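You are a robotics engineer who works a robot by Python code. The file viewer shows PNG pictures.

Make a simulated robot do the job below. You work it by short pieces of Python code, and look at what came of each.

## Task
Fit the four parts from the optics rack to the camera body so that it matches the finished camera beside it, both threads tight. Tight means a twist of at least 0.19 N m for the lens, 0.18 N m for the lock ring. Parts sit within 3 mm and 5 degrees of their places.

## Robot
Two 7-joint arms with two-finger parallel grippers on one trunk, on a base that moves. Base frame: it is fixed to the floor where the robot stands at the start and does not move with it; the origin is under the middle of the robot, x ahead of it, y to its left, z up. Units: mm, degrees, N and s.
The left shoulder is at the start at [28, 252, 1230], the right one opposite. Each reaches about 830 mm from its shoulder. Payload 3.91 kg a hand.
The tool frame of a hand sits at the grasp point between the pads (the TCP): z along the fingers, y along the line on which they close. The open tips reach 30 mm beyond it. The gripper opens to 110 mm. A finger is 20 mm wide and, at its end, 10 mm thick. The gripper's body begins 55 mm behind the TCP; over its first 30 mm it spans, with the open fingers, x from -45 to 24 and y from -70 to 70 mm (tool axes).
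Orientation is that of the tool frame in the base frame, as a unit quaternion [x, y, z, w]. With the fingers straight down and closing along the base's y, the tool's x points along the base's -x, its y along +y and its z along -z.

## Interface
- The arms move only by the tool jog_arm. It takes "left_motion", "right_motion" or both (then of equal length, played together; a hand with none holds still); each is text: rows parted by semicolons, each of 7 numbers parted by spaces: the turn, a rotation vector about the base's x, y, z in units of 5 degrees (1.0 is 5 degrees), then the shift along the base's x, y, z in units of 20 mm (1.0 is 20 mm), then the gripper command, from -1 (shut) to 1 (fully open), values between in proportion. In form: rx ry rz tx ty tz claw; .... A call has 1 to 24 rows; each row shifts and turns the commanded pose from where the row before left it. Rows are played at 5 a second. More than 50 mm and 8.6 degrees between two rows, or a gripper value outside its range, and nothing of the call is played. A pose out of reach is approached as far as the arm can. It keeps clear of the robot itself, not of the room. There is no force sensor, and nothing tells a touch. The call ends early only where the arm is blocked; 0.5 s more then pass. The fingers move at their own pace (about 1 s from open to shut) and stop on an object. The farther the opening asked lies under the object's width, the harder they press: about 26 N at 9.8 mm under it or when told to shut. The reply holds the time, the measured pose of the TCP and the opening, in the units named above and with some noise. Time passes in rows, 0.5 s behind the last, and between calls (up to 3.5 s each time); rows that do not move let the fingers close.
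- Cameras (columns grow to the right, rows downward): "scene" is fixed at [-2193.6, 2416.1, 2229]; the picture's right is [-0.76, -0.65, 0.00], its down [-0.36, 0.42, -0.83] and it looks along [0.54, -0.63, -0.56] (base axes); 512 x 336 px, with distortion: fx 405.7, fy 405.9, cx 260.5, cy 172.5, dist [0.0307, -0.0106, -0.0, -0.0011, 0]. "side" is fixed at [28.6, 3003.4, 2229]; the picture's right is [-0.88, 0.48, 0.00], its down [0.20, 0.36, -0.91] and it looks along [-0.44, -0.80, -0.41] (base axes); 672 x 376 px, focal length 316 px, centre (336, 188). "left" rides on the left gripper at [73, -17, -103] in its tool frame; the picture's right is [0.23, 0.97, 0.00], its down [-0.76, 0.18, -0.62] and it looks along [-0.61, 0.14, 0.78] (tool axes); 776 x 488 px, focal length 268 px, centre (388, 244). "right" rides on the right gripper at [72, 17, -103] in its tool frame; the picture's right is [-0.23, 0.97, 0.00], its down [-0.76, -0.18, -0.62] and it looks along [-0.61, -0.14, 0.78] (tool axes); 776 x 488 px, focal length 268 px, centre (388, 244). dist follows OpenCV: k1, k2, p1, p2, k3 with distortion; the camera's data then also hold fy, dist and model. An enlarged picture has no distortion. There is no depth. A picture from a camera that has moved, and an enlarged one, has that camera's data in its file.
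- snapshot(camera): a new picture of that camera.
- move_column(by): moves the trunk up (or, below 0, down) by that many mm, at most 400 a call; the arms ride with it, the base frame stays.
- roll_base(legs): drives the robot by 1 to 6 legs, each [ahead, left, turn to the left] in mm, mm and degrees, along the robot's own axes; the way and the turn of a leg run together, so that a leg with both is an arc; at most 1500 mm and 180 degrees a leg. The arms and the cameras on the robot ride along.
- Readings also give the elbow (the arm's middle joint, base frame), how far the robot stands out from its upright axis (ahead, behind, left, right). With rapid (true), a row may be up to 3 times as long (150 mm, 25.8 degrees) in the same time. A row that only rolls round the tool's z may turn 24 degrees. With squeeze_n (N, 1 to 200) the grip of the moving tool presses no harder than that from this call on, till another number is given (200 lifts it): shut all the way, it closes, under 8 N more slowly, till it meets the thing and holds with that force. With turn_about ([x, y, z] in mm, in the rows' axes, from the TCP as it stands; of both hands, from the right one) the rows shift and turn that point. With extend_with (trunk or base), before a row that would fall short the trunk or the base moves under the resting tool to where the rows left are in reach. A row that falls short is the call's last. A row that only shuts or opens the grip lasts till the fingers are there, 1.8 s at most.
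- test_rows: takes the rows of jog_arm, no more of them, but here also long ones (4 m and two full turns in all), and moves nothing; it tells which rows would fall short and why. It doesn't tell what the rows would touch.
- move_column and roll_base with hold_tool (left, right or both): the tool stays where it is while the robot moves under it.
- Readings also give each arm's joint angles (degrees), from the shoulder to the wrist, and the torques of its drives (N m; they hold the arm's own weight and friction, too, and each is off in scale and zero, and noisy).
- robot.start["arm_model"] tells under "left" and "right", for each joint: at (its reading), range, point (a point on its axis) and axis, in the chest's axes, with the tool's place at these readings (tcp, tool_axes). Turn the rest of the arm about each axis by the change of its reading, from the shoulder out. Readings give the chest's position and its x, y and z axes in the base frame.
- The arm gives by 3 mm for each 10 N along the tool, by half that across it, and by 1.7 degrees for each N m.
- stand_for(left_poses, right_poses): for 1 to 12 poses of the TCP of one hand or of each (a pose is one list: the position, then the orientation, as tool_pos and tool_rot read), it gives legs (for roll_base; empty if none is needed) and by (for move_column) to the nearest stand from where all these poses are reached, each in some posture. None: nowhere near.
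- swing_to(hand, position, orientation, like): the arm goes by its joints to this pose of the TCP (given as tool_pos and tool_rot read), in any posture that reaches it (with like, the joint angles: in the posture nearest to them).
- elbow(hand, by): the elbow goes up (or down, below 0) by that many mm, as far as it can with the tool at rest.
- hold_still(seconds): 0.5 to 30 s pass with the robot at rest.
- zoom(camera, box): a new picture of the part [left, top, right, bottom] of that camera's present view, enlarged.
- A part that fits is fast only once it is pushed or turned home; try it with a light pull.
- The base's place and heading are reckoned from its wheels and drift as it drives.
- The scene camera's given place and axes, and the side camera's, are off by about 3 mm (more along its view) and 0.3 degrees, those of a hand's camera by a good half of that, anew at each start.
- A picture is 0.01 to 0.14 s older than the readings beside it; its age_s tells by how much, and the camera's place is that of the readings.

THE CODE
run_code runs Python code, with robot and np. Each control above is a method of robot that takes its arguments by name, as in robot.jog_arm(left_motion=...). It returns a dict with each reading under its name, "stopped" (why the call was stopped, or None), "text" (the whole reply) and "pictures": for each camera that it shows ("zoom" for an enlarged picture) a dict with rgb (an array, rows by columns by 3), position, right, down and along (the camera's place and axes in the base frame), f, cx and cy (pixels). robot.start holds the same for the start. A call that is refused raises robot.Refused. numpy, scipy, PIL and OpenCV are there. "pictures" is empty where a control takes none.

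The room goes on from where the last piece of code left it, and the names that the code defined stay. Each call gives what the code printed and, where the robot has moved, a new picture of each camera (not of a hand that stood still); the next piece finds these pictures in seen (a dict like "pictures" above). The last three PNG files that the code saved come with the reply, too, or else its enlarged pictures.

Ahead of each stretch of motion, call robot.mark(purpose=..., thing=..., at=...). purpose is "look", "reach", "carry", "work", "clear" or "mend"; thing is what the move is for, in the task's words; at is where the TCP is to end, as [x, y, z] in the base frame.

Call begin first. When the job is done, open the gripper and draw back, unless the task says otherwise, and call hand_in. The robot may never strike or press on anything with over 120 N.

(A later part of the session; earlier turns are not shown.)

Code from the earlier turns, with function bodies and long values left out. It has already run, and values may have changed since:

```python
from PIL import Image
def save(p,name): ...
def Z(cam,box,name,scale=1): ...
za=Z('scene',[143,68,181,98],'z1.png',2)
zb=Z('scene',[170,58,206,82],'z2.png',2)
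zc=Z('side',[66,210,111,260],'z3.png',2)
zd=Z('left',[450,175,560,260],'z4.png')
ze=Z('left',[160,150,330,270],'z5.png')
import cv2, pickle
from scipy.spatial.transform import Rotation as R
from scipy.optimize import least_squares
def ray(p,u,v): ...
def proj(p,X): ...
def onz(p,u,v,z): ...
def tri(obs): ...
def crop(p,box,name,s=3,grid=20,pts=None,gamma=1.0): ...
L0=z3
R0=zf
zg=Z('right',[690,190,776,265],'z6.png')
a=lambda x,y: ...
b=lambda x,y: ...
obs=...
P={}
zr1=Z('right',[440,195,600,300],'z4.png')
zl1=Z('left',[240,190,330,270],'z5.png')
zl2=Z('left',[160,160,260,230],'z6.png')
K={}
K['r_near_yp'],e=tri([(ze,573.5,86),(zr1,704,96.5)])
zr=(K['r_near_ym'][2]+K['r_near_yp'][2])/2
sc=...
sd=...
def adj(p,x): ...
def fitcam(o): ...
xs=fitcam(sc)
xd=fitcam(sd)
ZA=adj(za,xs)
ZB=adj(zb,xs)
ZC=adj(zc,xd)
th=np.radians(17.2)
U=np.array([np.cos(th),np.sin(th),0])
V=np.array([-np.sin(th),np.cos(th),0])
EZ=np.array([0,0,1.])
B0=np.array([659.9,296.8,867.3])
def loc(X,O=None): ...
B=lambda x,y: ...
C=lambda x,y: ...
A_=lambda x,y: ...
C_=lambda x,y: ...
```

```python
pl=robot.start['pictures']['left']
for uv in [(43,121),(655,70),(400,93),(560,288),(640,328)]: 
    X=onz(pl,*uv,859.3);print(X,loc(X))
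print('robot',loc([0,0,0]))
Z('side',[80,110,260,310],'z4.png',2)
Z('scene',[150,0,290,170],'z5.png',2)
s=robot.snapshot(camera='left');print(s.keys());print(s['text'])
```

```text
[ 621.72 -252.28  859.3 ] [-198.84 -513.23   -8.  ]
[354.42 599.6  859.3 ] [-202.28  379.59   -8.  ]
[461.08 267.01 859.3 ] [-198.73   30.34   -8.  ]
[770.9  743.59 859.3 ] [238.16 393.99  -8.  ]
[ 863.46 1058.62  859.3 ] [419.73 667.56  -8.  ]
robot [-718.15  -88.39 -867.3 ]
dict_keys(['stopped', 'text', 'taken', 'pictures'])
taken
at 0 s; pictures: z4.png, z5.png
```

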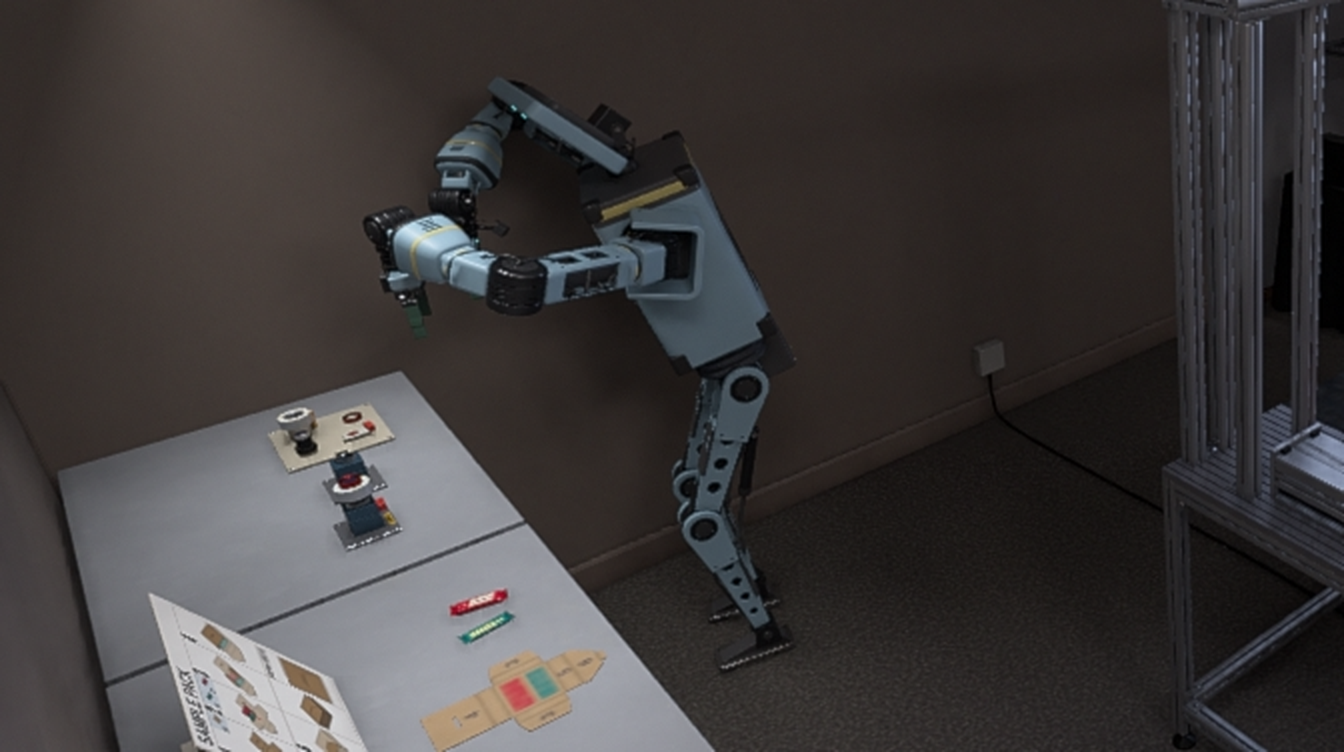

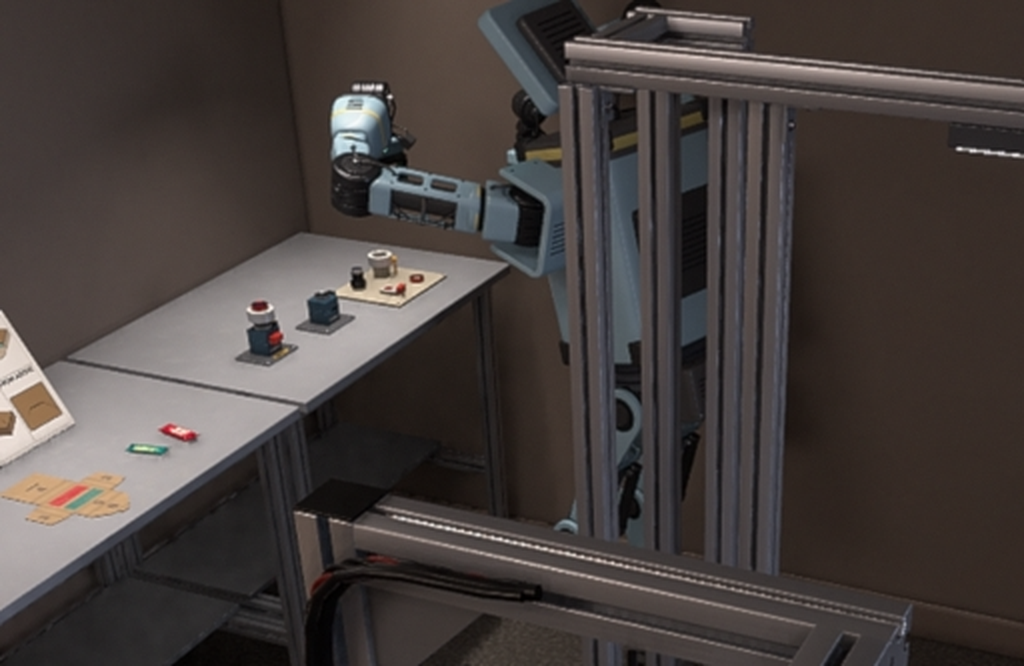

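```python
AM=robot.start['arm_model']
def fk_chest(h,q):
    m=AM[h];T=np.eye(4)
    for i in range(7):
        ax=np.array(m['axis'][i]);ax=ax/np.linalg.norm(ax);pt=np.array(m['point'][i])
        Rm=R.from_rotvec(ax*np.radians(q[i]-m['at'][i])).as_matrix()
        M=np.eye(4);M[:3,:3]=Rm;M[:3,3]=pt-Rm@pt;T=T@M
        if i==2: el=T@np.r_[m['point'][3],1]
    T0=np.eye(4);T0[:3,:3]=np.array(m['tool_axes']).T;T0[:3,3]=m['tcp']
    return T@T0,el[:3]
def chestT(r):
    T=np.eye(4);T[:3,:3]=np.array(r['chest axes']).T;T[:3,3]=r['chest position'];return T
def fk(h,q,Tc):
    T,el=fk_chest(h,q);return Tc@T,(Tc@np.r_[el,1])[:3]
for h in('left','right'): print(fk(h,robot.start[h+'_joint angles'],chestT(robot.start)))
def Rdown(yaw): return R.from_euler('z',yaw,degrees=True)*R.from_quat([0,1,0,0])
def ik(h,pos,rot,Tc,q0,w=0.02):
    rg=np.array(AM[h]['range']);rg[6]=[-720,720]
    def f(q):
        T,_=fk(h,q,Tc)
        return np.r_[T[:3,3]-pos,200*(R.from_matrix(T[:3,:3])*rot.inv()).as_rotvec(),w*(q-q0)[:6]]
    s=least_squares(f,np.clip(q0,rg[:,0]+.1,rg[:,1]-.1),bounds=(rg[:,0],rg[:,1]))
    return s.x,np.linalg.norm(s.fun[:6])
def W(u,v,z): return B0+u*U+v*V+z*EZ
def standT(u,v,hd,dz=0):
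    S=np.eye(4);S[:3,:3]=R.from_euler('z',hd,degrees=True).as_matrix();S[:3,3]=W(u,v,0);S[2,3]=dz
    S0=np.eye(4);S0[:2,3]=robot.start['robot x, y, heading'][:2]
    return S@np.linalg.inv(S0)@chestT(robot.start)
tg={'filter':W(-75,-204,38),'lens':W(39,-203,42),'light':W(33,-296,63),'ring':W(-61,-302,32),'body':W(0,0,100),'bodyhi':W(0,0,190),'slot':W(-38,0,55),'preslot':W(-100,0,55)}
for st in[(-520,-20,17.2),(-480,0,17.2),(-480,50,17.2),(-450,0,17.2)]:
    print(st)
    for k,p in tg.items():
        q,e=ik('right',p,Rdown(17.2),standT(*st),np.array(robot.start['right_joint angles']))
        print('  ',k,np.round(q),round(e,1),loc(fk('right',q,standT(*st))[1]))
```

```text
(array([[  -1.  ,   -0.  ,    0.  ,  471.74],
       [  -0.  ,    1.  ,    0.  ,  251.56],
       [  -0.  ,    0.  ,   -1.  , 1191.41],
       [   0.  ,    0.  ,    0.  ,    1.  ]]), array([ 273.27,  471.44, 1294.81]))
(array([[  -1.  ,   -0.  ,    0.  ,  409.78],
       [  -0.  ,    1.  ,   -0.  , -141.06],
       [  -0.  ,   -0.  ,   -1.  , 1105.93],
       [   0.  ,    0.  ,    0.  ,    1.  ]]), array([ 257.79, -362.23, 1448.45]))
(-520, -20, 17.2)
   filter [ 127.   20. -147.  105.  -75.   39. -114.] 0.0 [-183.02 -376.44  460.03]
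   lens [ 119.   14. -144.   74.  -55.   49. -140.] 0.0 [-163.74 -340.17  419.98]
   light [ 123.   25. -147.   79.  -56.   50. -148.] 0.0 [-187.68 -404.38  439.57]
   ring [ 125.   36. -147.  102.  -79.   44. -127.] 0.0 [-216.44 -458.03  438.19]
   body [ 122.   -8. -135.   68.  -51.   57. -124.] 0.0 [-168.07 -211.45  439.35]
   bodyhi [ 131.   -6. -131.   70.  -46.   65. -125.] 0.0 [-183.27 -221.85  491.63]
   slot [ 120.   -8. -137.   76.  -56.   50. -115.] 0.0 [-165.83 -211.75  429.59]
   preslot [ 125.   -7. -136.   91.  -62.   44. -102.] 0.0 [-171.96 -213.74  455.67]
(-480, 0, 17.2)
   filter [ 128.   26. -147.  114.  -86.   41. -105.] 0.0 [-156.38 -390.34  460.15]
   lens [ 123.   18. -147.   87.  -60.   44. -134.] 0.0 [-134.98 -346.52  442.66]
   light [ 127.   33. -147.   90.  -65.   48. -142.] 0.0 [-169.46 -422.06  448.87]
   ring [ 126.   44. -147.  111.  -88.   46. -122.] 0.0 [-204.08 -475.16  433.63]
   body [ 126.   -3. -135.   83.  -55.   52. -116.] 0.0 [-131.81 -215.88  466.86]
   bodyhi [ 136.   -1. -131.   84.  -48.   60. -119.] 0.0 [-152.18 -230.05  518.48]
   slot [ 124.   -5. -137.   90.  -61.   45. -107.] 0.0 [-128.34 -209.66  452.68]
   preslot [ 128.   -5. -137.  103.  -69.   40.  -92.] 0.0 [-135.29 -205.43  472.59]
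(-480, 50, 17.2)
   filter [ 127.   37. -147.  115.  -89.   44. -112.] 0.0 [-182.17 -392.15  447.9 ]
   lens [ 123.   26. -147.   88.  -63.   45. -138.] 0.0 [-147.88 -335.2   438.99]
   light [ 127.   39. -147.   89.  -66.   50. -148.] 0.0 [-187.48 -402.44  440.9 ]
   ring [ 127.   52. -147.  109.  -88.   49. -131.] 0.0 [-235.55 -458.56  422.67]
   body [ 128.    3. -138.   89.  -57.   49. -117.] 0.0 [-133.23 -204.86  478.5 ]
   bodyhi [ 138.    6. -133.   91.  -50.   57. -121.] 0.0 [-157.09 -219.92  529.05]
   slot [ 126.    2. -140.   96.  -65.   42. -107.] 0.0 [-128.25 -198.27  463.6 ]
   preslot [ 129.    2. -140.  109.  -74.   38.  -92.] 0.0 [-134.29 -196.02  480.88]
(-450, 0, 17.2)
   filter [ 128.   28. -147.  120.  -93.   41.  -97.] 0.0 [-130.79 -399.54  460.15]
   lens [ 125.   21. -147.   95.  -66.   42. -127.] 0.0 [-111.35 -358.95  451.82]
   light [ 129.   36. -147.   98.  -71.   48. -135.] 0.0 [-152.41 -439.88  453.43]
   ring [ 127.   48. -147.  117.  -94.   48. -116.] 0.0 [-188.44 -491.24  429.83]
   body [ 129.   -3. -135.   90.  -57.   49. -110.] 0.0 [-105.99 -219.02  479.86]
   bodyhi [ 138.    0. -130.   92.  -50.   57. -114.] 0.0 [-128.84 -236.12  531.35]
   slot [ 126.   -5. -137.   96.  -65.   42. -100.] 0.0 [-101.67 -208.66  463.3 ]
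   preslot [ 129.   -6. -136.  108.  -74.   39.  -84.] 0.0 [-108.45 -200.89  479.12]
at 0 s; pictures: none, as the robot has not moved
```

```python
def circ(c,r,n=60,ax=None):
    t=np.linspace(0,2*np.pi,n,endpoint=False)
    e1,e2=(np.array([1.,0,0]),np.array([0,1.,0])) if ax is None else ax
    return np.array(c)+r*(np.outer(np.cos(t),e1)+np.outer(np.sin(t),e2))
def fitc(obs,c0,r0,fix=None):
    # horizontal circle through picked edge points; fix: dict idx->value for (x,y,z,r)
    fix=fix or {}
    free=[i for i in range(4) if i not in fix]
    def full(x):
        y=np.zeros(4);y[free]=x
        for i,v in fix.items(): y[i]=v
        return y
    def f(x):
        y=full(x);out=[]
        for p,u,v in obs:
            pp=proj(p,circ(y[:3],y[3],720));d=np.linalg.norm(pp-[u,v],axis=1);i=d.argmin()
            t=pp[(i+1)%720]-pp[i-1];t/=np.linalg.norm(t);e=np.array([u,v])-pp[i];out.append(t[0]*e[1]-t[1]*e[0])
        return np.array(out)
    s=least_squares(f,np.r_[c0,r0][free],diff_step=1e-5);return full(s.x),np.abs(s.fun).max()
D=lambda x,y:(ZC,210+x/6,50+y/6)
# body collar
print('collar out',fitc([a(393,800),a(880,795),a(640,607),a(640,998),a(460,672),a(810,665),b(847,785),b(1309,603),b(1230,555),b(930,830),b(1050,615)],W(0,0,62),18))
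print('collar cham',fitc([a(452,805),a(820,800),a(640,656),a(640,951),b(901,765),b(1252,620),b(1195,591),b(965,802)],W(0,0,62),14))
print('collar bore',fitc([a(466,805),a(807,795),a(640,940),b(1233,620),b(965,788)],W(0,0,61),13,{2:928.2}))
lt,_=fitc([B(319,127),B(655,105),B(510,61),B(470,172),D(92,213),D(480,120),D(390,91),D(190,250)],[779,24,922.6],31);print('light top',lt,_)
print('light bot',fitc([B(331,258),B(485,304),B(600,289),D(200,354),D(400,316),D(135,330)],[779,24,900],31,{0:lt[0],1:lt[1]}))
print('light bore',fitc([B(398,124),B(577,115),B(490,96),D(180,200),D(393,150)],[779,24,920],16,{0:lt[0],1:lt[1]}))
print('light cham',fitc([B(373,124),B(600,112),B(490,79),B(480,151),D(154,198),D(419,135)],[779,24,922],19,{0:lt[0],1:lt[1]}))
ls=[757.2,114,917.7]
for nm,o in {'lens top':[(zl1,315,380),(zl1,401,395),(zl1,362,418),B(85,325),B(243,312),B(165,291)],
 'barrel top':[(zl1,318,358),(zl1,417,378),(zl1,365,334),B(81,372),B(257,362),B(170,398),D(290,460),D(494,402),D(360,470)],
 'knurl top':[(zl1,327,315),(zl1,447,335),(zl1,385,281),B(73,497),B(297,484),B(180,523),D(302,568),D(567,508),D(380,598)],
 'knurl bot':[(zl1,390,258),(zl1,457,312),B(180,597),B(76,560),B(303,545),D(390,644),D(581,552)],
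 'seat bot':[(zl1,390,245),B(180,634),B(93,608),D(400,674),D(582,595)]}.items():
    print(nm,fitc(o,[757.2,114,{'lens top':917,'barrel top':908,'knurl top':885,'knurl bot':875,'seat bot':868}[nm]],16,{0:ls[0],1:ls[1]}))
print('ring top',fitc([B(902,437),B(1116,425),B(1015,393),B(1005,462),D(866,208),D(1100,150),D(1030,127),(zl2,333,245),(zl2,380,209),(zl2,380,317),(zr1,290,330)],[691,-10,879],19))
print('ring bot',fitc([B(1005,523),B(907,492),D(940,270),D(1115,192),(zl2,400,189),(zr1,290,303),(zr1,236,345)],[691,-10,868],19,{2:867.5}))
for nm,o in {'h_top_fl':[B(710,589),D(1172,313)],'h_top_nl':[B(781,596),D(1257,285)],'h_top_nr':[B(852,534),D(1197,235)],'h_top_fr':[B(783,526),D(1115,266)],'h_bot_nl':[B(789,677),D(1280,348)],'h_bot_fl':[B(717,669),D(1202,378)],'b_top_l':[B(485,623),D(922,463)],'b_top_r':[B(555,563),D(864,417)],'plug_tip':[B(718,392),D(540,308)],'plug_top':[B(695,155),D(497,122)]}.items():
    X,e=tri(o);print(nm,loc(X),np.round(e,1))
for nm,o in {'s_h_top_nl':[A_(645,618),C_(608,412)],'s_h_top_nr':[A_(748,549),C_(575,361)],'s_h_bot_nl':[A_(652,707),C_(632,479)],'s_h_bot_fl':[A_(577,697),C_(556,503)]}.items():
    X,e=tri(o);print(nm,loc(X),np.round(e,1))
print(loc(ls),loc(lt[:3]))
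```

```text
collar out (array([659.47, 296.67, 930.53,  17.76]), np.float64(5.287162529826713))
collar cham (array([659.37, 296.62, 930.38,  13.57]), np.float64(0.7134000479660371))
collar bore (array([659.88, 297.3 , 928.2 ,  13.25]), np.float64(3.66896276329719))
light top [780.97  22.06 922.04  28.25] 0.5689483841593824
light bot (array([780.97,  22.06, 899.47,  28.49]), np.float64(0.46371401756026753))
light bore (array([780.97,  22.06, 920.6 ,  15.41]), np.float64(0.42238691423302394))
light cham (array([780.97,  22.06, 922.44,  19.12]), np.float64(0.5342801368204133))
lens top (array([757.2 , 114.  , 917.55,  12.65]), np.float64(1.0276906824495164))
barrel top (array([757.2 , 114.  , 909.21,  14.76]), np.float64(0.5139020581830878))
knurl top (array([757.2 , 114.  , 888.05,  18.68]), np.float64(2.2220336995266567))
knurl bot (array([757.2 , 114.  , 876.13,  18.55]), np.float64(1.2621918342700105))
seat bot (array([757.2 , 114.  , 870.46,  19.4 ]), np.float64(1.7327032630013315))
ring top (array([690.86,  -9.4 , 880.86,  17.9 ]), np.float64(5.2217831739399045))
ring bot (array([692.82, -11.9 , 867.5 ,  17.8 ]), np.float64(2.5528248639566096))
h_top_fl [ -69.81 -193.2    22.27] [0. 0.]
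h_top_nl [ -82.99 -193.96   22.43] [0.2 0.2]
h_top_nr [ -79.82 -221.9    23.06] [0.3 0.3]
h_top_fr [ -66.83 -221.16   22.61] [0.6 0.6]
h_bot_nl [ -83.06 -193.9     8.81] [0. 0.]
h_bot_fl [ -70.56 -191.61    9.01] [0.1 0.1]
b_top_l [ -27.95 -188.26   11.63] [0.5 0.5]
b_top_r [ -24.55 -215.63   11.75] [0.9 0.9]
plug_tip [   6.56 -317.56    4.55] [0.6 0.6]
plug_top [   3.16 -312.1    46.65] [1.2 1.2]
s_h_top_nl [-19.38 212.58  42.53] [0.4 0.4]
s_h_top_nr [-19.57 185.91  42.78] [0.5 0.5]
s_h_bot_nl [-19.19 214.04  28.26] [0.1 0.1]
s_h_bot_fl [ -6.77 215.59  29.08] [0.6 0.6]
[  38.89 -203.4    50.4 ] [  34.42 -298.25   54.74]
at 0 s; pictures: none, as the robot has not moved
```

```python
poses=[list(p)+list(Rdown(17.2).as_quat()) for p in tg.values()]
try: print(robot.stand_for(right_poses=poses)['text'])
except Exception as e: print(e)
LOG=[]
robot.mark(purpose='reach',thing='filter slide on the optics rack',at=[622,153,1105])
r=robot.roll_base(legs=[[212,137,17.2]]);print(r['text']);LOG.append(r)
```

```text
legs: [[225.0, 225.0, 0.0]]
by: -100.0
t: 2.2
left_tool_pos: [564.3, 544.5, 1190.6]
left_tool_rot: [-0.149, 0.989, 0.0, 0.0]
left_gripper_width: 109.9
left_joint angles: [118.5, 46.2, -83.3, 97.6, -77.8, 105.2, -126.3]
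left_joint torques: [16.3, -1.43, 8.35, 0.05, 0.06, -0.03, 0.03]
left_elbow: [310.3, 695.5, 1293.7]
right_tool_pos: [621.7, 151.3, 1105.2]
right_tool_rot: [-0.147, 0.989, 0.0, -0.001]
right_gripper_width: 110.0
right_joint angles: [152.2, 22.8, -137.1, 113.6, -52.9, 56.9, -119.4]
right_joint torques: [16.05, 0.03, 5.11, -3.59, 0.14, -0.09, -0.03]
right_elbow: [542.8, -105.4, 1449.0]
trunk travel left (down, up): [-483.0, 31.0]
robot x, y, heading: [186.7, 166.2, 17.0]
stands out: [523.0, 280.0, 543.0, 436.0]
chest position: [198.3, 169.4, 1235.8]
chest axes: [[0.9254, 0.2838, -0.251], [-0.2934, 0.956, -0.0006], [0.2398, 0.0742, 0.968]]
at 2 s; pictures: scene, right, left, side
```

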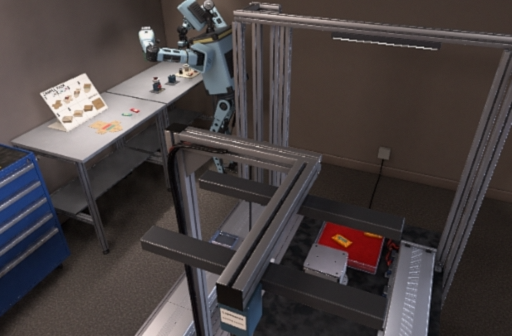

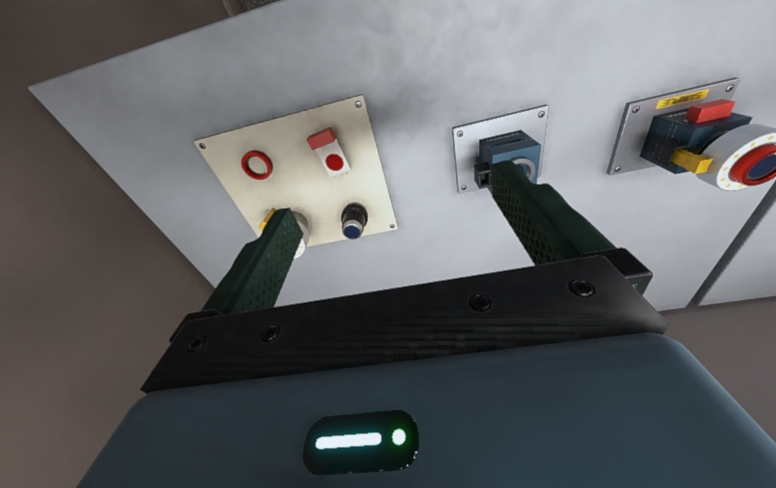

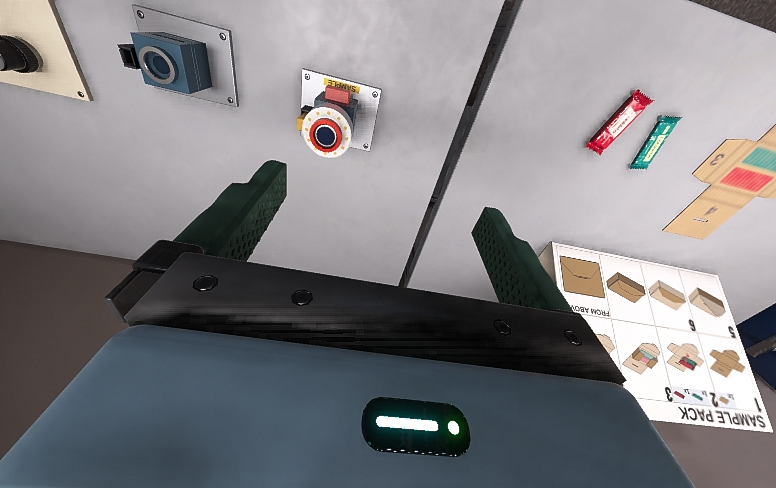

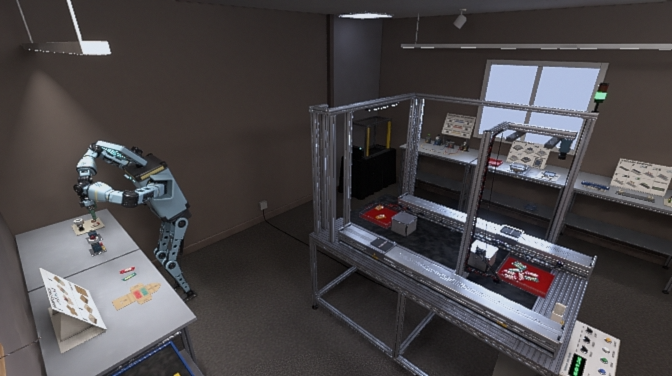

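```python
s1=Z('right',[620,85,776,195],'z4.png',1.5)
s2=Z('left',[270,62,400,165],'z5.png',1.5)
f1=Z('right',[265,110,394,191],'z6.png',1.5)
```

```text
at 2 s; pictures: z4.png, z5.png, z6.png
```

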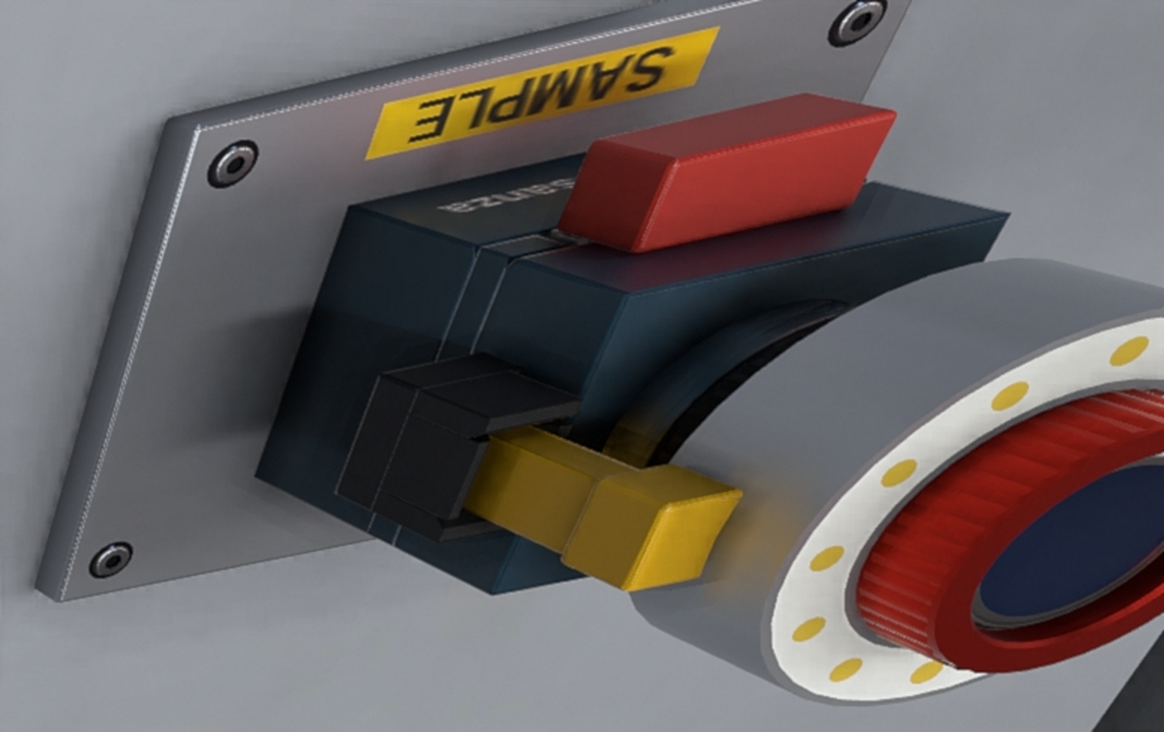

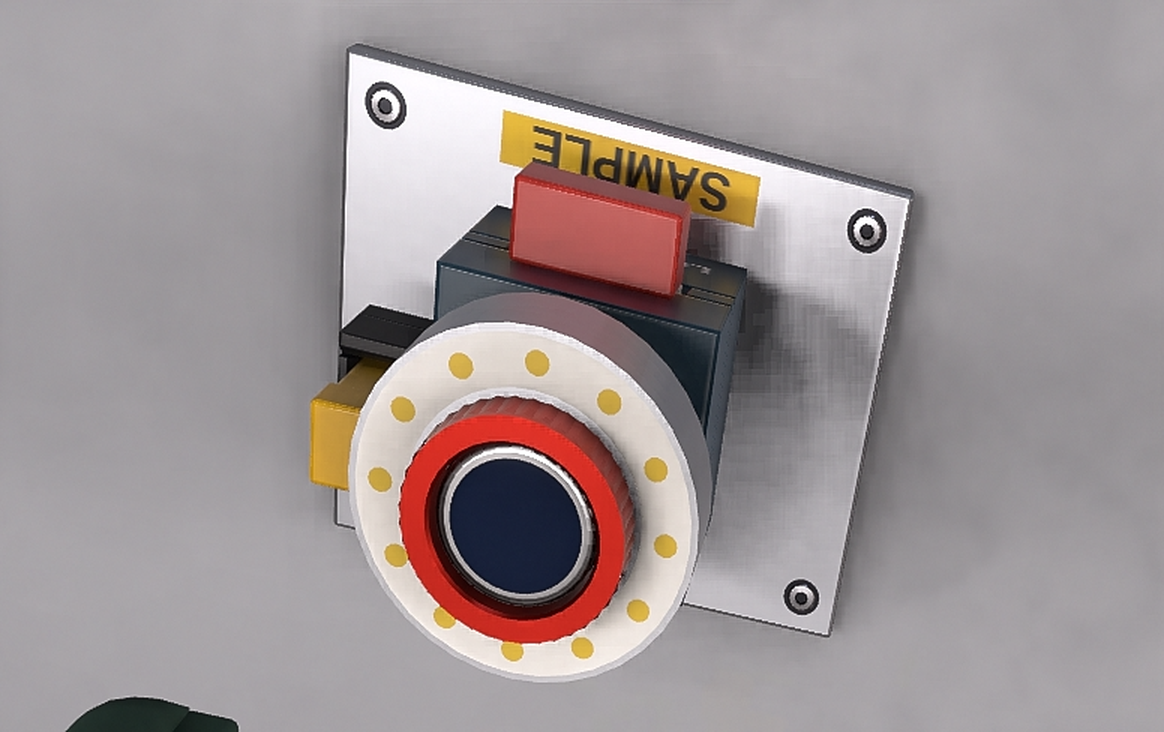

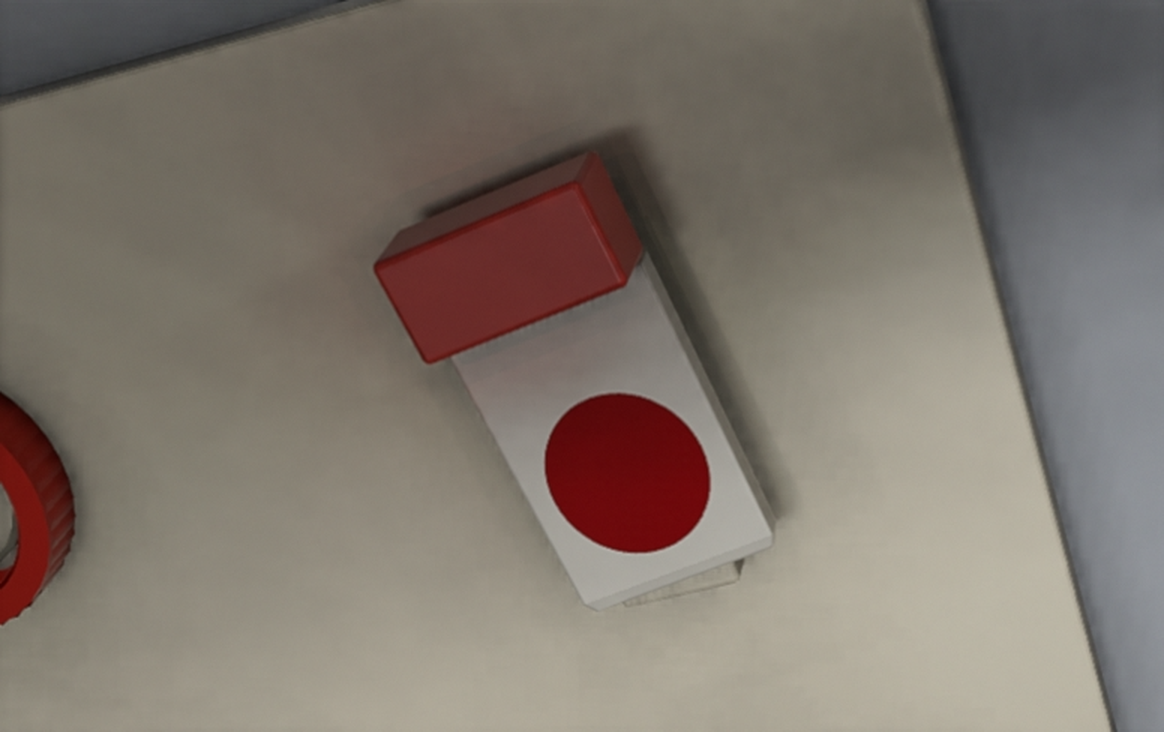

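```python
def camnow(cam): return robot.snapshot(camera=cam)['pictures'][cam]
def zoomat(cam,X,w=129,full=None):
    full=full or camnow(cam)
    H,Wd=full['rgb'].shape[:2];h=w*H/Wd
    u,v=proj(full,X)[0]
    l=int(round(np.clip(u-w/2,0,Wd-w)));t=int(round(np.clip(v-h/2,0,H-h)))
    return robot.zoom(camera=cam,box=[l,t,int(min(Wd,l+w)),int(min(H,t+round(h)))])['pictures']['zoom']
def rect(p,c,half,s,e1=None,e2=None):
    e1=V if e1 is None else e1;e2=U if e2 is None else e2   # columns along e1, rows along e2
    n=int(round(2*half*s));g=(np.arange(n)+.5)/s-half
    gx,gy=np.meshgrid(g,g)
    X=np.array(c)+gx[...,None]*e1+gy[...,None]*e2
    uv=proj(p,X.reshape(-1,3)).reshape(n,n,2).astype(np.float32)-0.5
    return cv2.remap(np.asarray(p['rgb']).astype(np.uint8),uv[...,0],uv[...,1],cv2.INTER_CUBIC)
from scipy import ndimage as ndi
from scipy.signal import fftconvolve
def findscrew(p,c,half=12,s=10):
    im=rect(p,c,half,s);g=im.mean(2);g=np.log(g+10)
    k=np.arange(-50,51)/s;rr=np.hypot(*np.meshgrid(k,k))
    ring=((rr>2.9)&(rr<3.5)).astype(float);out=((rr>3.75)&(rr<4.5)).astype(float)
    ker=out/out.sum()-ring/ring.sum()
    sc=fftconvolve(g,ker,mode='valid');i,j=np.unravel_index(sc.argmax(),sc.shape)
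    def sub(a,b,c_): return 0.5*(a-c_)/(a-2*b+c_)
    try: di=sub(sc[i-1,j],sc[i,j],sc[i+1,j]);dj=sub(sc[i,j-1],sc[i,j],sc[i,j+1])
    except: di=dj=0
    X=np.array(c)+((j+dj+50.5)/s-half)*V+((i+di+50.5)/s-half)*U
    cv2.circle(im,(int(j+50),int(i+50)),36,(0,255,0),1)
    return proj(p,X)[0],X,sc.max(),im
def screws(cam,names,half=12):
    full=camnow(cam);out={};ims=[]
    for k in names:
        u,v=proj(full,K[k])[0]
        if not(8<u<768 and 8<v<480): continue
        p=zoomat(cam,K[k],full=full);uv,X,sc,im=findscrew(p,K[k],half)
        q={a:b for a,b in p.items() if a!='rgb'}
        out[k]=(q,uv[0],uv[1]);ims.append(im);print(cam,k,loc(X)-loc(K[k]),round(sc,2),p['position'])
    return out,ims
oR1,i1=screws('right',['r_near_ym','r_near_yp','r_far_yp','b_near_ym','b_near_yp','b_far_ym','s_near_ym','s_near_yp','s_far_ym'])
oL1,i2=screws('left',['r_far_yp','b_near_ym','b_near_yp','b_far_yp','s_near_ym','s_near_yp','s_far_yp'])
def mosaic(ims,name,cols=5):
    h,w=ims[0].shape[:2];n=-(-len(ims)//cols);M=np.zeros((n*h,cols*w,3),np.uint8)
    for i,im in enumerate(ims): M[i//cols*h:i//cols*h+h,i%cols*w:i%cols*w+w]=im
    Image.fromarray(M).save(name)
mosaic(i1+i2,'m.png',6)
```

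```text
right r_near_ym [-0.5  -1.77  0.  ] 1.22 [ 545.3  146.6 1207.7]
right r_near_yp [-0.64 -0.8   0.  ] 1.03 [ 545.3  146.6 1207.7]
right r_far_yp [ 0.85 -1.06  0.  ] 1.43 [ 545.3  146.6 1207.7]
right b_near_ym [-0.62 -0.03  0.  ] 1.14 [ 545.3  146.6 1207.7]
right b_near_yp [-0.54  0.21  0.  ] 1.07 [ 545.3  146.6 1207.7]
right b_far_ym [-0.3  -0.08  0.  ] 1.12 [ 545.3  146.6 1207.7]
right s_near_ym [-0.77  0.32  0.  ] 0.95 [ 545.3  146.6 1207.7]
right s_near_yp [-1.02  0.2   0.  ] 0.81 [ 545.3  146.6 1207.7]
right s_far_ym [-0.53  0.33  0.  ] 0.91 [ 545.3  146.6 1207.7]
left r_far_yp [ 2.38 -0.52  0.  ] 1.55 [ 501.8  506.9 1293.9]
left b_near_ym [ 1.7 -0.6  0. ] 0.98 [ 501.8  506.9 1293.9]
left b_near_yp [ 2.06 -0.64  0.  ] 1.06 [ 501.8  506.9 1293.9]
left b_far_yp [ 2.03 -0.74  0.  ] 1.1 [ 501.8  506.9 1293.9]
left s_near_ym [ 2.06 -0.75  0.  ] 0.95 [ 501.8  506.9 1293.9]
left s_near_yp [ 2.05 -0.86  0.  ] 1.14 [ 501.8  506.9 1293.9]
left s_far_yp [ 2.14 -0.83  0.  ] 1.19 [ 501.8  506.9 1293.9]
at 2 s; pictures: m.png
```

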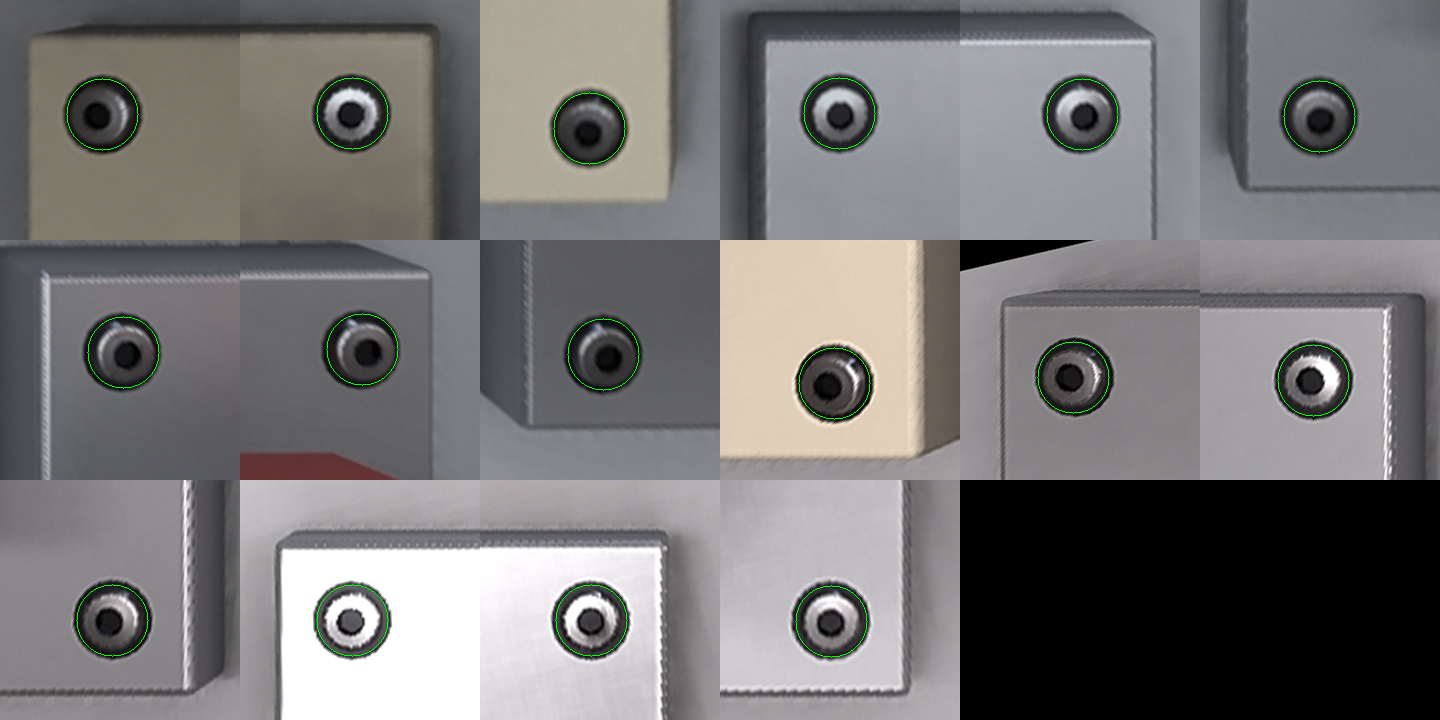

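```python
def findscrew(p,c,half=12,s=10):
    im=rect(p,c,half,s);g=im.mean(2);g=np.log(g+10)
    k=np.arange(-50,51)/s;rr=np.hypot(*np.meshgrid(k,k))
    ring=np.exp(-((rr-3.45)/0.28)**2);out=np.exp(-((rr-4.25)/0.3)**2)
    ker=out/out.sum()-ring/ring.sum()
    sc=fftconvolve(g,ker,mode='valid');i,j=np.unravel_index(sc.argmax(),sc.shape)
    def sub(a,b,c_): return 0.5*(a-c_)/(a-2*b+c_)
    try: di=sub(sc[i-1,j],sc[i,j],sc[i+1,j]);dj=sub(sc[i,j-1],sc[i,j],sc[i,j+1])
    except: di=dj=0
    X=np.array(c)+((j+dj+50.5)/s-half)*V+((i+di+50.5)/s-half)*U
    cv2.circle(im,(int(j+50),int(i+50)),39,(0,255,0),1)
    return proj(p,X)[0],X,sc.max(),im
oR1,i1=screws('right',list(oR1));oL1,i2=screws('left',list(oL1))
def fs(p,k):
    uv,X,sc,im=findscrew(p,K[k]);return ({a:b for a,b in p.items() if a!='rgb'},uv[0],uv[1])
oL0={k:fs(p,k) for p,k in[(L0,'b_near_ym'),(L0,'b_near_yp'),(L0,'b_far_yp'),(zd,'s_near_ym'),(zd,'s_near_yp'),(zd,'s_far_ym'),(zl2,'r_near_ym'),(ze,'r_near_yp'),(zl1,'r_far_yp')]}
oR0={k:fs(p,k) for p,k in[(R0,'b_near_ym'),(R0,'b_near_yp'),(R0,'b_far_ym'),(zr1,'r_near_ym'),(zr1,'r_near_yp')]}
views=[oL0,oR0,oL1,oR1]
def marks(y):
    # table frame is held at B0,U,V; y: plate half sizes, sample centre, rack corners
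    M={}
    for a_,su in(('near',-1),('far',1)):
        for b_,sv in(('ym',-1),('yp',1)):
            M[f'b_{a_}_{b_}']=W(su*y[0],sv*y[1],0)
            M[f's_{a_}_{b_}']=W(y[2]+su*y[0],y[3]+sv*y[1],0)
            M[f'r_{a_}_{b_}']=W(y[4]+su*y[6],y[5]+sv*y[7],0)
    return M
def fb(x,scale=None):
    M=marks(x[:8]);r=[]
    for i,o in enumerate(views):
        xi=x[8+6*i:14+6*i]
        for k,(p,u,v) in o.items(): r+=list((proj(adj(p,xi),M[k])[0]-[u,v])/0.4)
    for i in range(4):
        xi=x[8+6*i:14+6*i];r+=list(xi[:3]/0.005)+list(xi[3:]/2)
    if scale: r.append((x[1]-47)/0.001)
    return np.array(r)
x0=np.r_[37,47,19.2,199.6,-10,-259,86,102,np.zeros(24)]
for scl in(None,1):
    s=least_squares(fb,x0,args=(scl,),x_scale=np.r_[np.ones(8),np.tile([1e-3]*3+[1]*3,4)])
    print(s.x[:8],'rms px',np.sqrt(np.mean(s.fun[:60]**2))*0.4)
    for i in range(4): print(s.x[8+6*i:11+6*i]*57.3,s.x[11+6*i:14+6*i])
XB=s.x
```

```text
right r_near_ym [-0.51 -1.74  0.  ] 1.56 [ 545.3  146.6 1207.7]
right r_near_yp [-0.64 -0.82  0.  ] 1.15 [ 545.3  146.6 1207.7]
right r_far_yp [ 0.86 -1.07  0.  ] 1.54 [ 545.3  146.6 1207.7]
right b_near_ym [-0.66 -0.09  0.  ] 1.2 [ 545.3  146.6 1207.7]
right b_near_yp [-0.55  0.12  0.  ] 1.24 [ 545.3  146.6 1207.7]
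right b_far_ym [-0.32 -0.11  0.  ] 1.27 [ 545.3  146.6 1207.7]
right s_near_ym [-0.75  0.23  0.  ] 1.26 [ 545.3  146.6 1207.7]
right s_near_yp [-1.    0.13  0.  ] 1.12 [ 545.3  146.6 1207.7]
right s_far_ym [-0.5   0.34  0.  ] 1.24 [ 545.3  146.6 1207.7]
left r_far_yp [ 2.39 -0.57  0.  ] 2.13 [ 501.8  506.9 1293.9]
left b_near_ym [ 1.72 -0.55  0.  ] 1.37 [ 501.8  506.9 1293.9]
left b_near_yp [ 2.05 -0.62  0.  ] 1.33 [ 501.8  506.9 1293.9]
left b_far_yp [ 1.99 -0.72  0.  ] 1.46 [ 501.8  506.9 1293.9]
left s_near_ym [ 2.05 -0.76  0.  ] 1.09 [ 501.8  506.9 1293.9]
left s_near_yp [ 2.05 -0.92  0.  ] 1.29 [ 501.8  506.9 1293.9]
left s_far_yp [ 2.09 -0.91  0.  ] 1.33 [ 501.8  506.9 1293.9]
[  36.94   46.94   19.99  199.72  -10.   -259.64   86.86  101.9 ] rms px 0.046783743420735165
[-0.02 -0.17 -0.08] [-1.16  0.47 -0.25]
[ 0.18  0.01 -0.18] [-0.89  0.1  -1.4 ]
[-0.04 -0.05 -0.06] [-1.92  0.93  0.32]
[ 0.14  0.04 -0.14] [ 1.04  0.2  -1.28]
[  36.99   47.     20.01  199.98  -10.01 -259.95   86.97  102.01] rms px 0.048797260383270064
[-0.02 -0.17 -0.08] [-1.47  0.36  0.28]
[ 0.18  0.01 -0.18] [-1.23 -0.43 -1.  ]
[-0.04 -0.04 -0.06] [-2.08  1.22  0.87]
[ 0.14  0.04 -0.14] [ 0.91 -0.01 -0.87]
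at 2 s; pictures: 057_zoom.png, 058_zoom.png, 059_zoom.png
```

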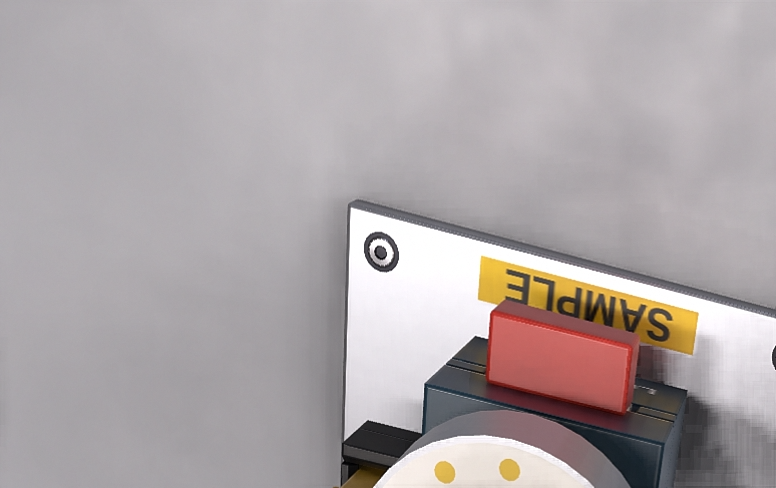

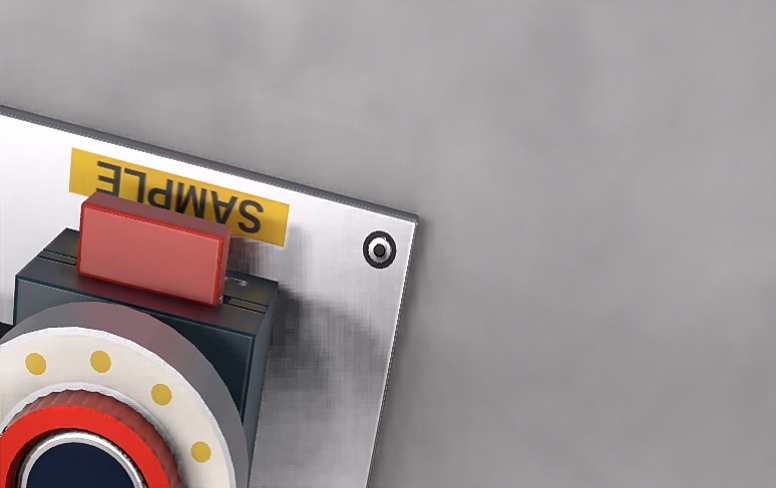

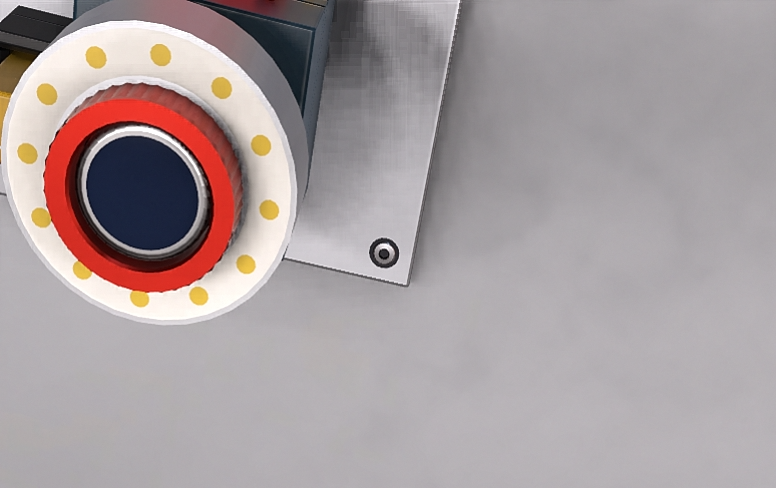

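```python
K=marks([37,47,20,200,-10,-260,87,102])
def pnp(o,w=1.0):
    def f(x):
        r=[]
        for k,(p,u,v) in o.items(): r+=list((proj(adj(p,x),K[k])[0]-[u,v])/0.15)
        return np.array(r+list(w*x[:3]/0.005)+list(w*x[3:]/2))
    s=least_squares(f,np.zeros(6),x_scale=[1e-3]*3+[1]*3);return s.x,np.abs(s.fun[:-6]).max()*0.15
xL0,xR0,xL1,xR1=[pnp(o)[0] for o in views]
L0a=adj(L0,xL0);zga=adj(zg,xR0);s1a=adj(s1,xR1);s2a=adj(s2,xL1);f1a=adj(f1,xR1)
for k,o in obs.items():
    X,e=tri([(L0a,)+o[0][1:],(zga,)+o[1][1:]]);print(k,loc(X),np.round(e,2))
S1=lambda x,y:(s1a,x/1.5,y/1.5);S2=lambda x,y:(s2a,x/1.5,y/1.5)
SO=W(20,200,0)
for k,o in {'h_top_near_ym':[S1(677,158),S2(515,177)],'h_top_far_ym':[S1(638,254),S2(510,258)],'h_top_near_yp':[S1(896,111),S2(683,219)],'h_top_far_yp':[S1(854,206),S2(674,297)],'h_bot_near_ym':[S1(594,141),S2(532,161)],
 'plug_top_near':[S1(665,503),S2(311,401)],'plug_top_far':[S1(627,591),S2(311,483)],'plug_bot_near':[S1(598,482),S2(330,383)],
 'led1':[S1(1129,351),S2(537,363)],'led2':[S1(1009,396),S2(460,366)],'led3':[S1(899,473),S2(402,409)],'led4':[S1(826,558),S2(380,479)],'led5':[S1(808,629),S2(395,555)],'top_near_ym':[S1(627,294),S2(438,260)],'top_near_yp':[S1(1009,213),S2(720,332)]}.items():
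    X,e=tri(o);print('S',k,loc(X,SO),np.round(e,2))
def fitaxis(obs,c,z0,r0):
    y,e=fitc(obs,[c[0],c[1],867.3+z0],r0,{0:c[0],1:c[1]});return round(y[2]-867.3,2),round(y[3],2),round(e,2)
print('ring top out',fitaxis([S2(400,505),S2(626,545),S2(510,414),S2(525,643),S1(928,630),S1(1010,672),S1(1060,468)],SO,109,18))
print('ring top in',fitaxis([S2(425,510),S2(599,545),S2(510,441),S2(520,619),S1(972,615),S1(1020,645)],SO,109,14))
print('lens glass',fitaxis([S2(449,515),S2(583,535),S2(515,458),S2(520,594),S1(981,592),S1(1020,616),S1(1160,464)],SO,105,11))
print('light top',fitaxis([S2(349,490),S2(698,520),S2(510,321),S2(550,682),S1(762,635),S1(865,706),S1(1160,310)],SO,98,28))
print('light bot',fitaxis([S2(520,293),S1(1020,258),S1(850,310),S1(700,420)],SO,76,28))
F=lambda x,y:(f1a,x/1.5,y/1.5)
for k,xy,z in[('h_top_n_ym',(374,265),22),('h_top_n_yp',(580,181),22),('h_top_f_yp',(628,286),22),('h_top_f_ym',(427,364),22),('h_bot_n_yp',(597,151),8),('h_bot_n_ym',(400,229),8),('tip_yp',(772,535),13),('tip_ym',(584,602),13),('root_ym',(453,357),13),('root_yp',(640,262),13)]:
    print(k,loc(onz(*F(*xy),867.3+z)))
```

```text
top_near_ym [-24.6  -24.64  54.3 ] [0.13 0.13]
top_far_ym [ 24.88 -24.91  54.77] [0.01 0.01]
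bot_near_ym [-25.06 -24.97   0.16] [0.1 0.1]
bot_near_yp [-24.87  24.97  -0.09] [0.01 0.01]
slot_top_ym [-24.21 -25.13  33.78] [0.09 0.09]
slot_top_yp [-25.    24.8   34.84] [0.02 0.02]
slot_bot_ym [-25.24 -25.    26.99] [0.21 0.21]
slot_bot_yp [-25.14  24.8   26.64] [0.07 0.07]
wall_ym_in_b [-25.6  -16.95  28.84] [0.17 0.17]
wall_yp_in_b [-25.34  16.7   28.2 ] [0.01 0.01]
wall_ym_in_t [-24.97 -16.88  33.39] [0.14 0.14]
wall_yp_in_t [-25.17  16.7   33.62] [0. 0.]
sock_near_out [-10.42 -40.31  57.7 ] [0.04 0.04]
sock_near_in [-10.28 -27.63  57.36] [0.03 0.03]
sock_far_out [ 10.28 -40.46  57.74] [0.01 0.01]
sock_bot [-10.35 -40.4   36.09] [0.07 0.07]
sock_mid [-10.71 -40.29  43.96] [0.12 0.12]
S h_top_near_ym [-38.96 -14.67  42.62] [0.41 0.41]
S h_top_far_ym [-25.52 -14.53  43.09] [0.12 0.12]
S h_top_near_yp [-38.71  14.9   41.92] [0.08 0.08]
S h_top_far_yp [-25.66  15.02  42.7 ] [0.26 0.26]
S h_bot_near_ym [-38.96 -14.4   28.31] [0.16 0.16]
S plug_top_near [ -6.68 -37.78  86.23] [0.44 0.44]
S plug_top_far [  6.77 -37.48  86.73] [0.17 0.17]
S plug_bot_near [ -6.39 -37.63  75.45] [0.21 0.21]
S led1 [-23.67  -0.03  97.44] [0.06 0.06]
S led2 [-20.47 -11.96  97.42] [0.09 0.09]
S led3 [-11.87 -20.65  97.54] [0.06 0.06]
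S led4 [  0.01 -23.72  97.33] [0.04 0.04]
S led5 [ 11.83 -20.7   97.46] [0.08 0.08]
S top_near_ym [-24.97 -24.85  54.49] [0.03 0.03]
S top_near_yp [-24.83  24.91  54.59] [0.03 0.03]
ring top out (np.float64(107.35), np.float64(18.24), np.float64(1.67))
ring top in (np.float64(107.98), np.float64(13.97), np.float64(0.95))
lens glass (np.float64(105.25), np.float64(10.81), np.float64(0.58))
light top (np.float64(97.22), np.float64(28.88), np.float64(1.18))
light bot (np.float64(74.35), np.float64(28.68), np.float64(0.81))
h_top_n_ym [ -79.52 -223.91   22.  ]
h_top_n_yp [ -83.06 -194.56   22.  ]
h_top_f_yp [ -69.5  -193.26   22.  ]
h_top_f_ym [ -66.16 -222.42   22.  ]
h_bot_n_yp [ -82.96 -194.79    8.  ]
h_bot_n_ym [ -79.79 -223.66    8.  ]
tip_yp [ -29.93 -187.99   13.  ]
tip_ym [ -26.61 -217.43   13.  ]
root_ym [ -63.76 -221.82   13.  ]
root_yp [ -69.68 -193.     13.  ]
at 2 s; pictures: none, as the robot has not moved
```

```python
g1=Z('right',[195,195,375,320],'z4.png',1.5)
g2=Z('right',[470,150,650,270],'z5.png',1.5)
for p,n in((g1,'z4.png'),(g2,'z5.png')): crop(p,(0,0,776,488),n,2,gamma=0.5,grid=50)
```

```text
at 2 s; pictures: z4.png, z5.png
```

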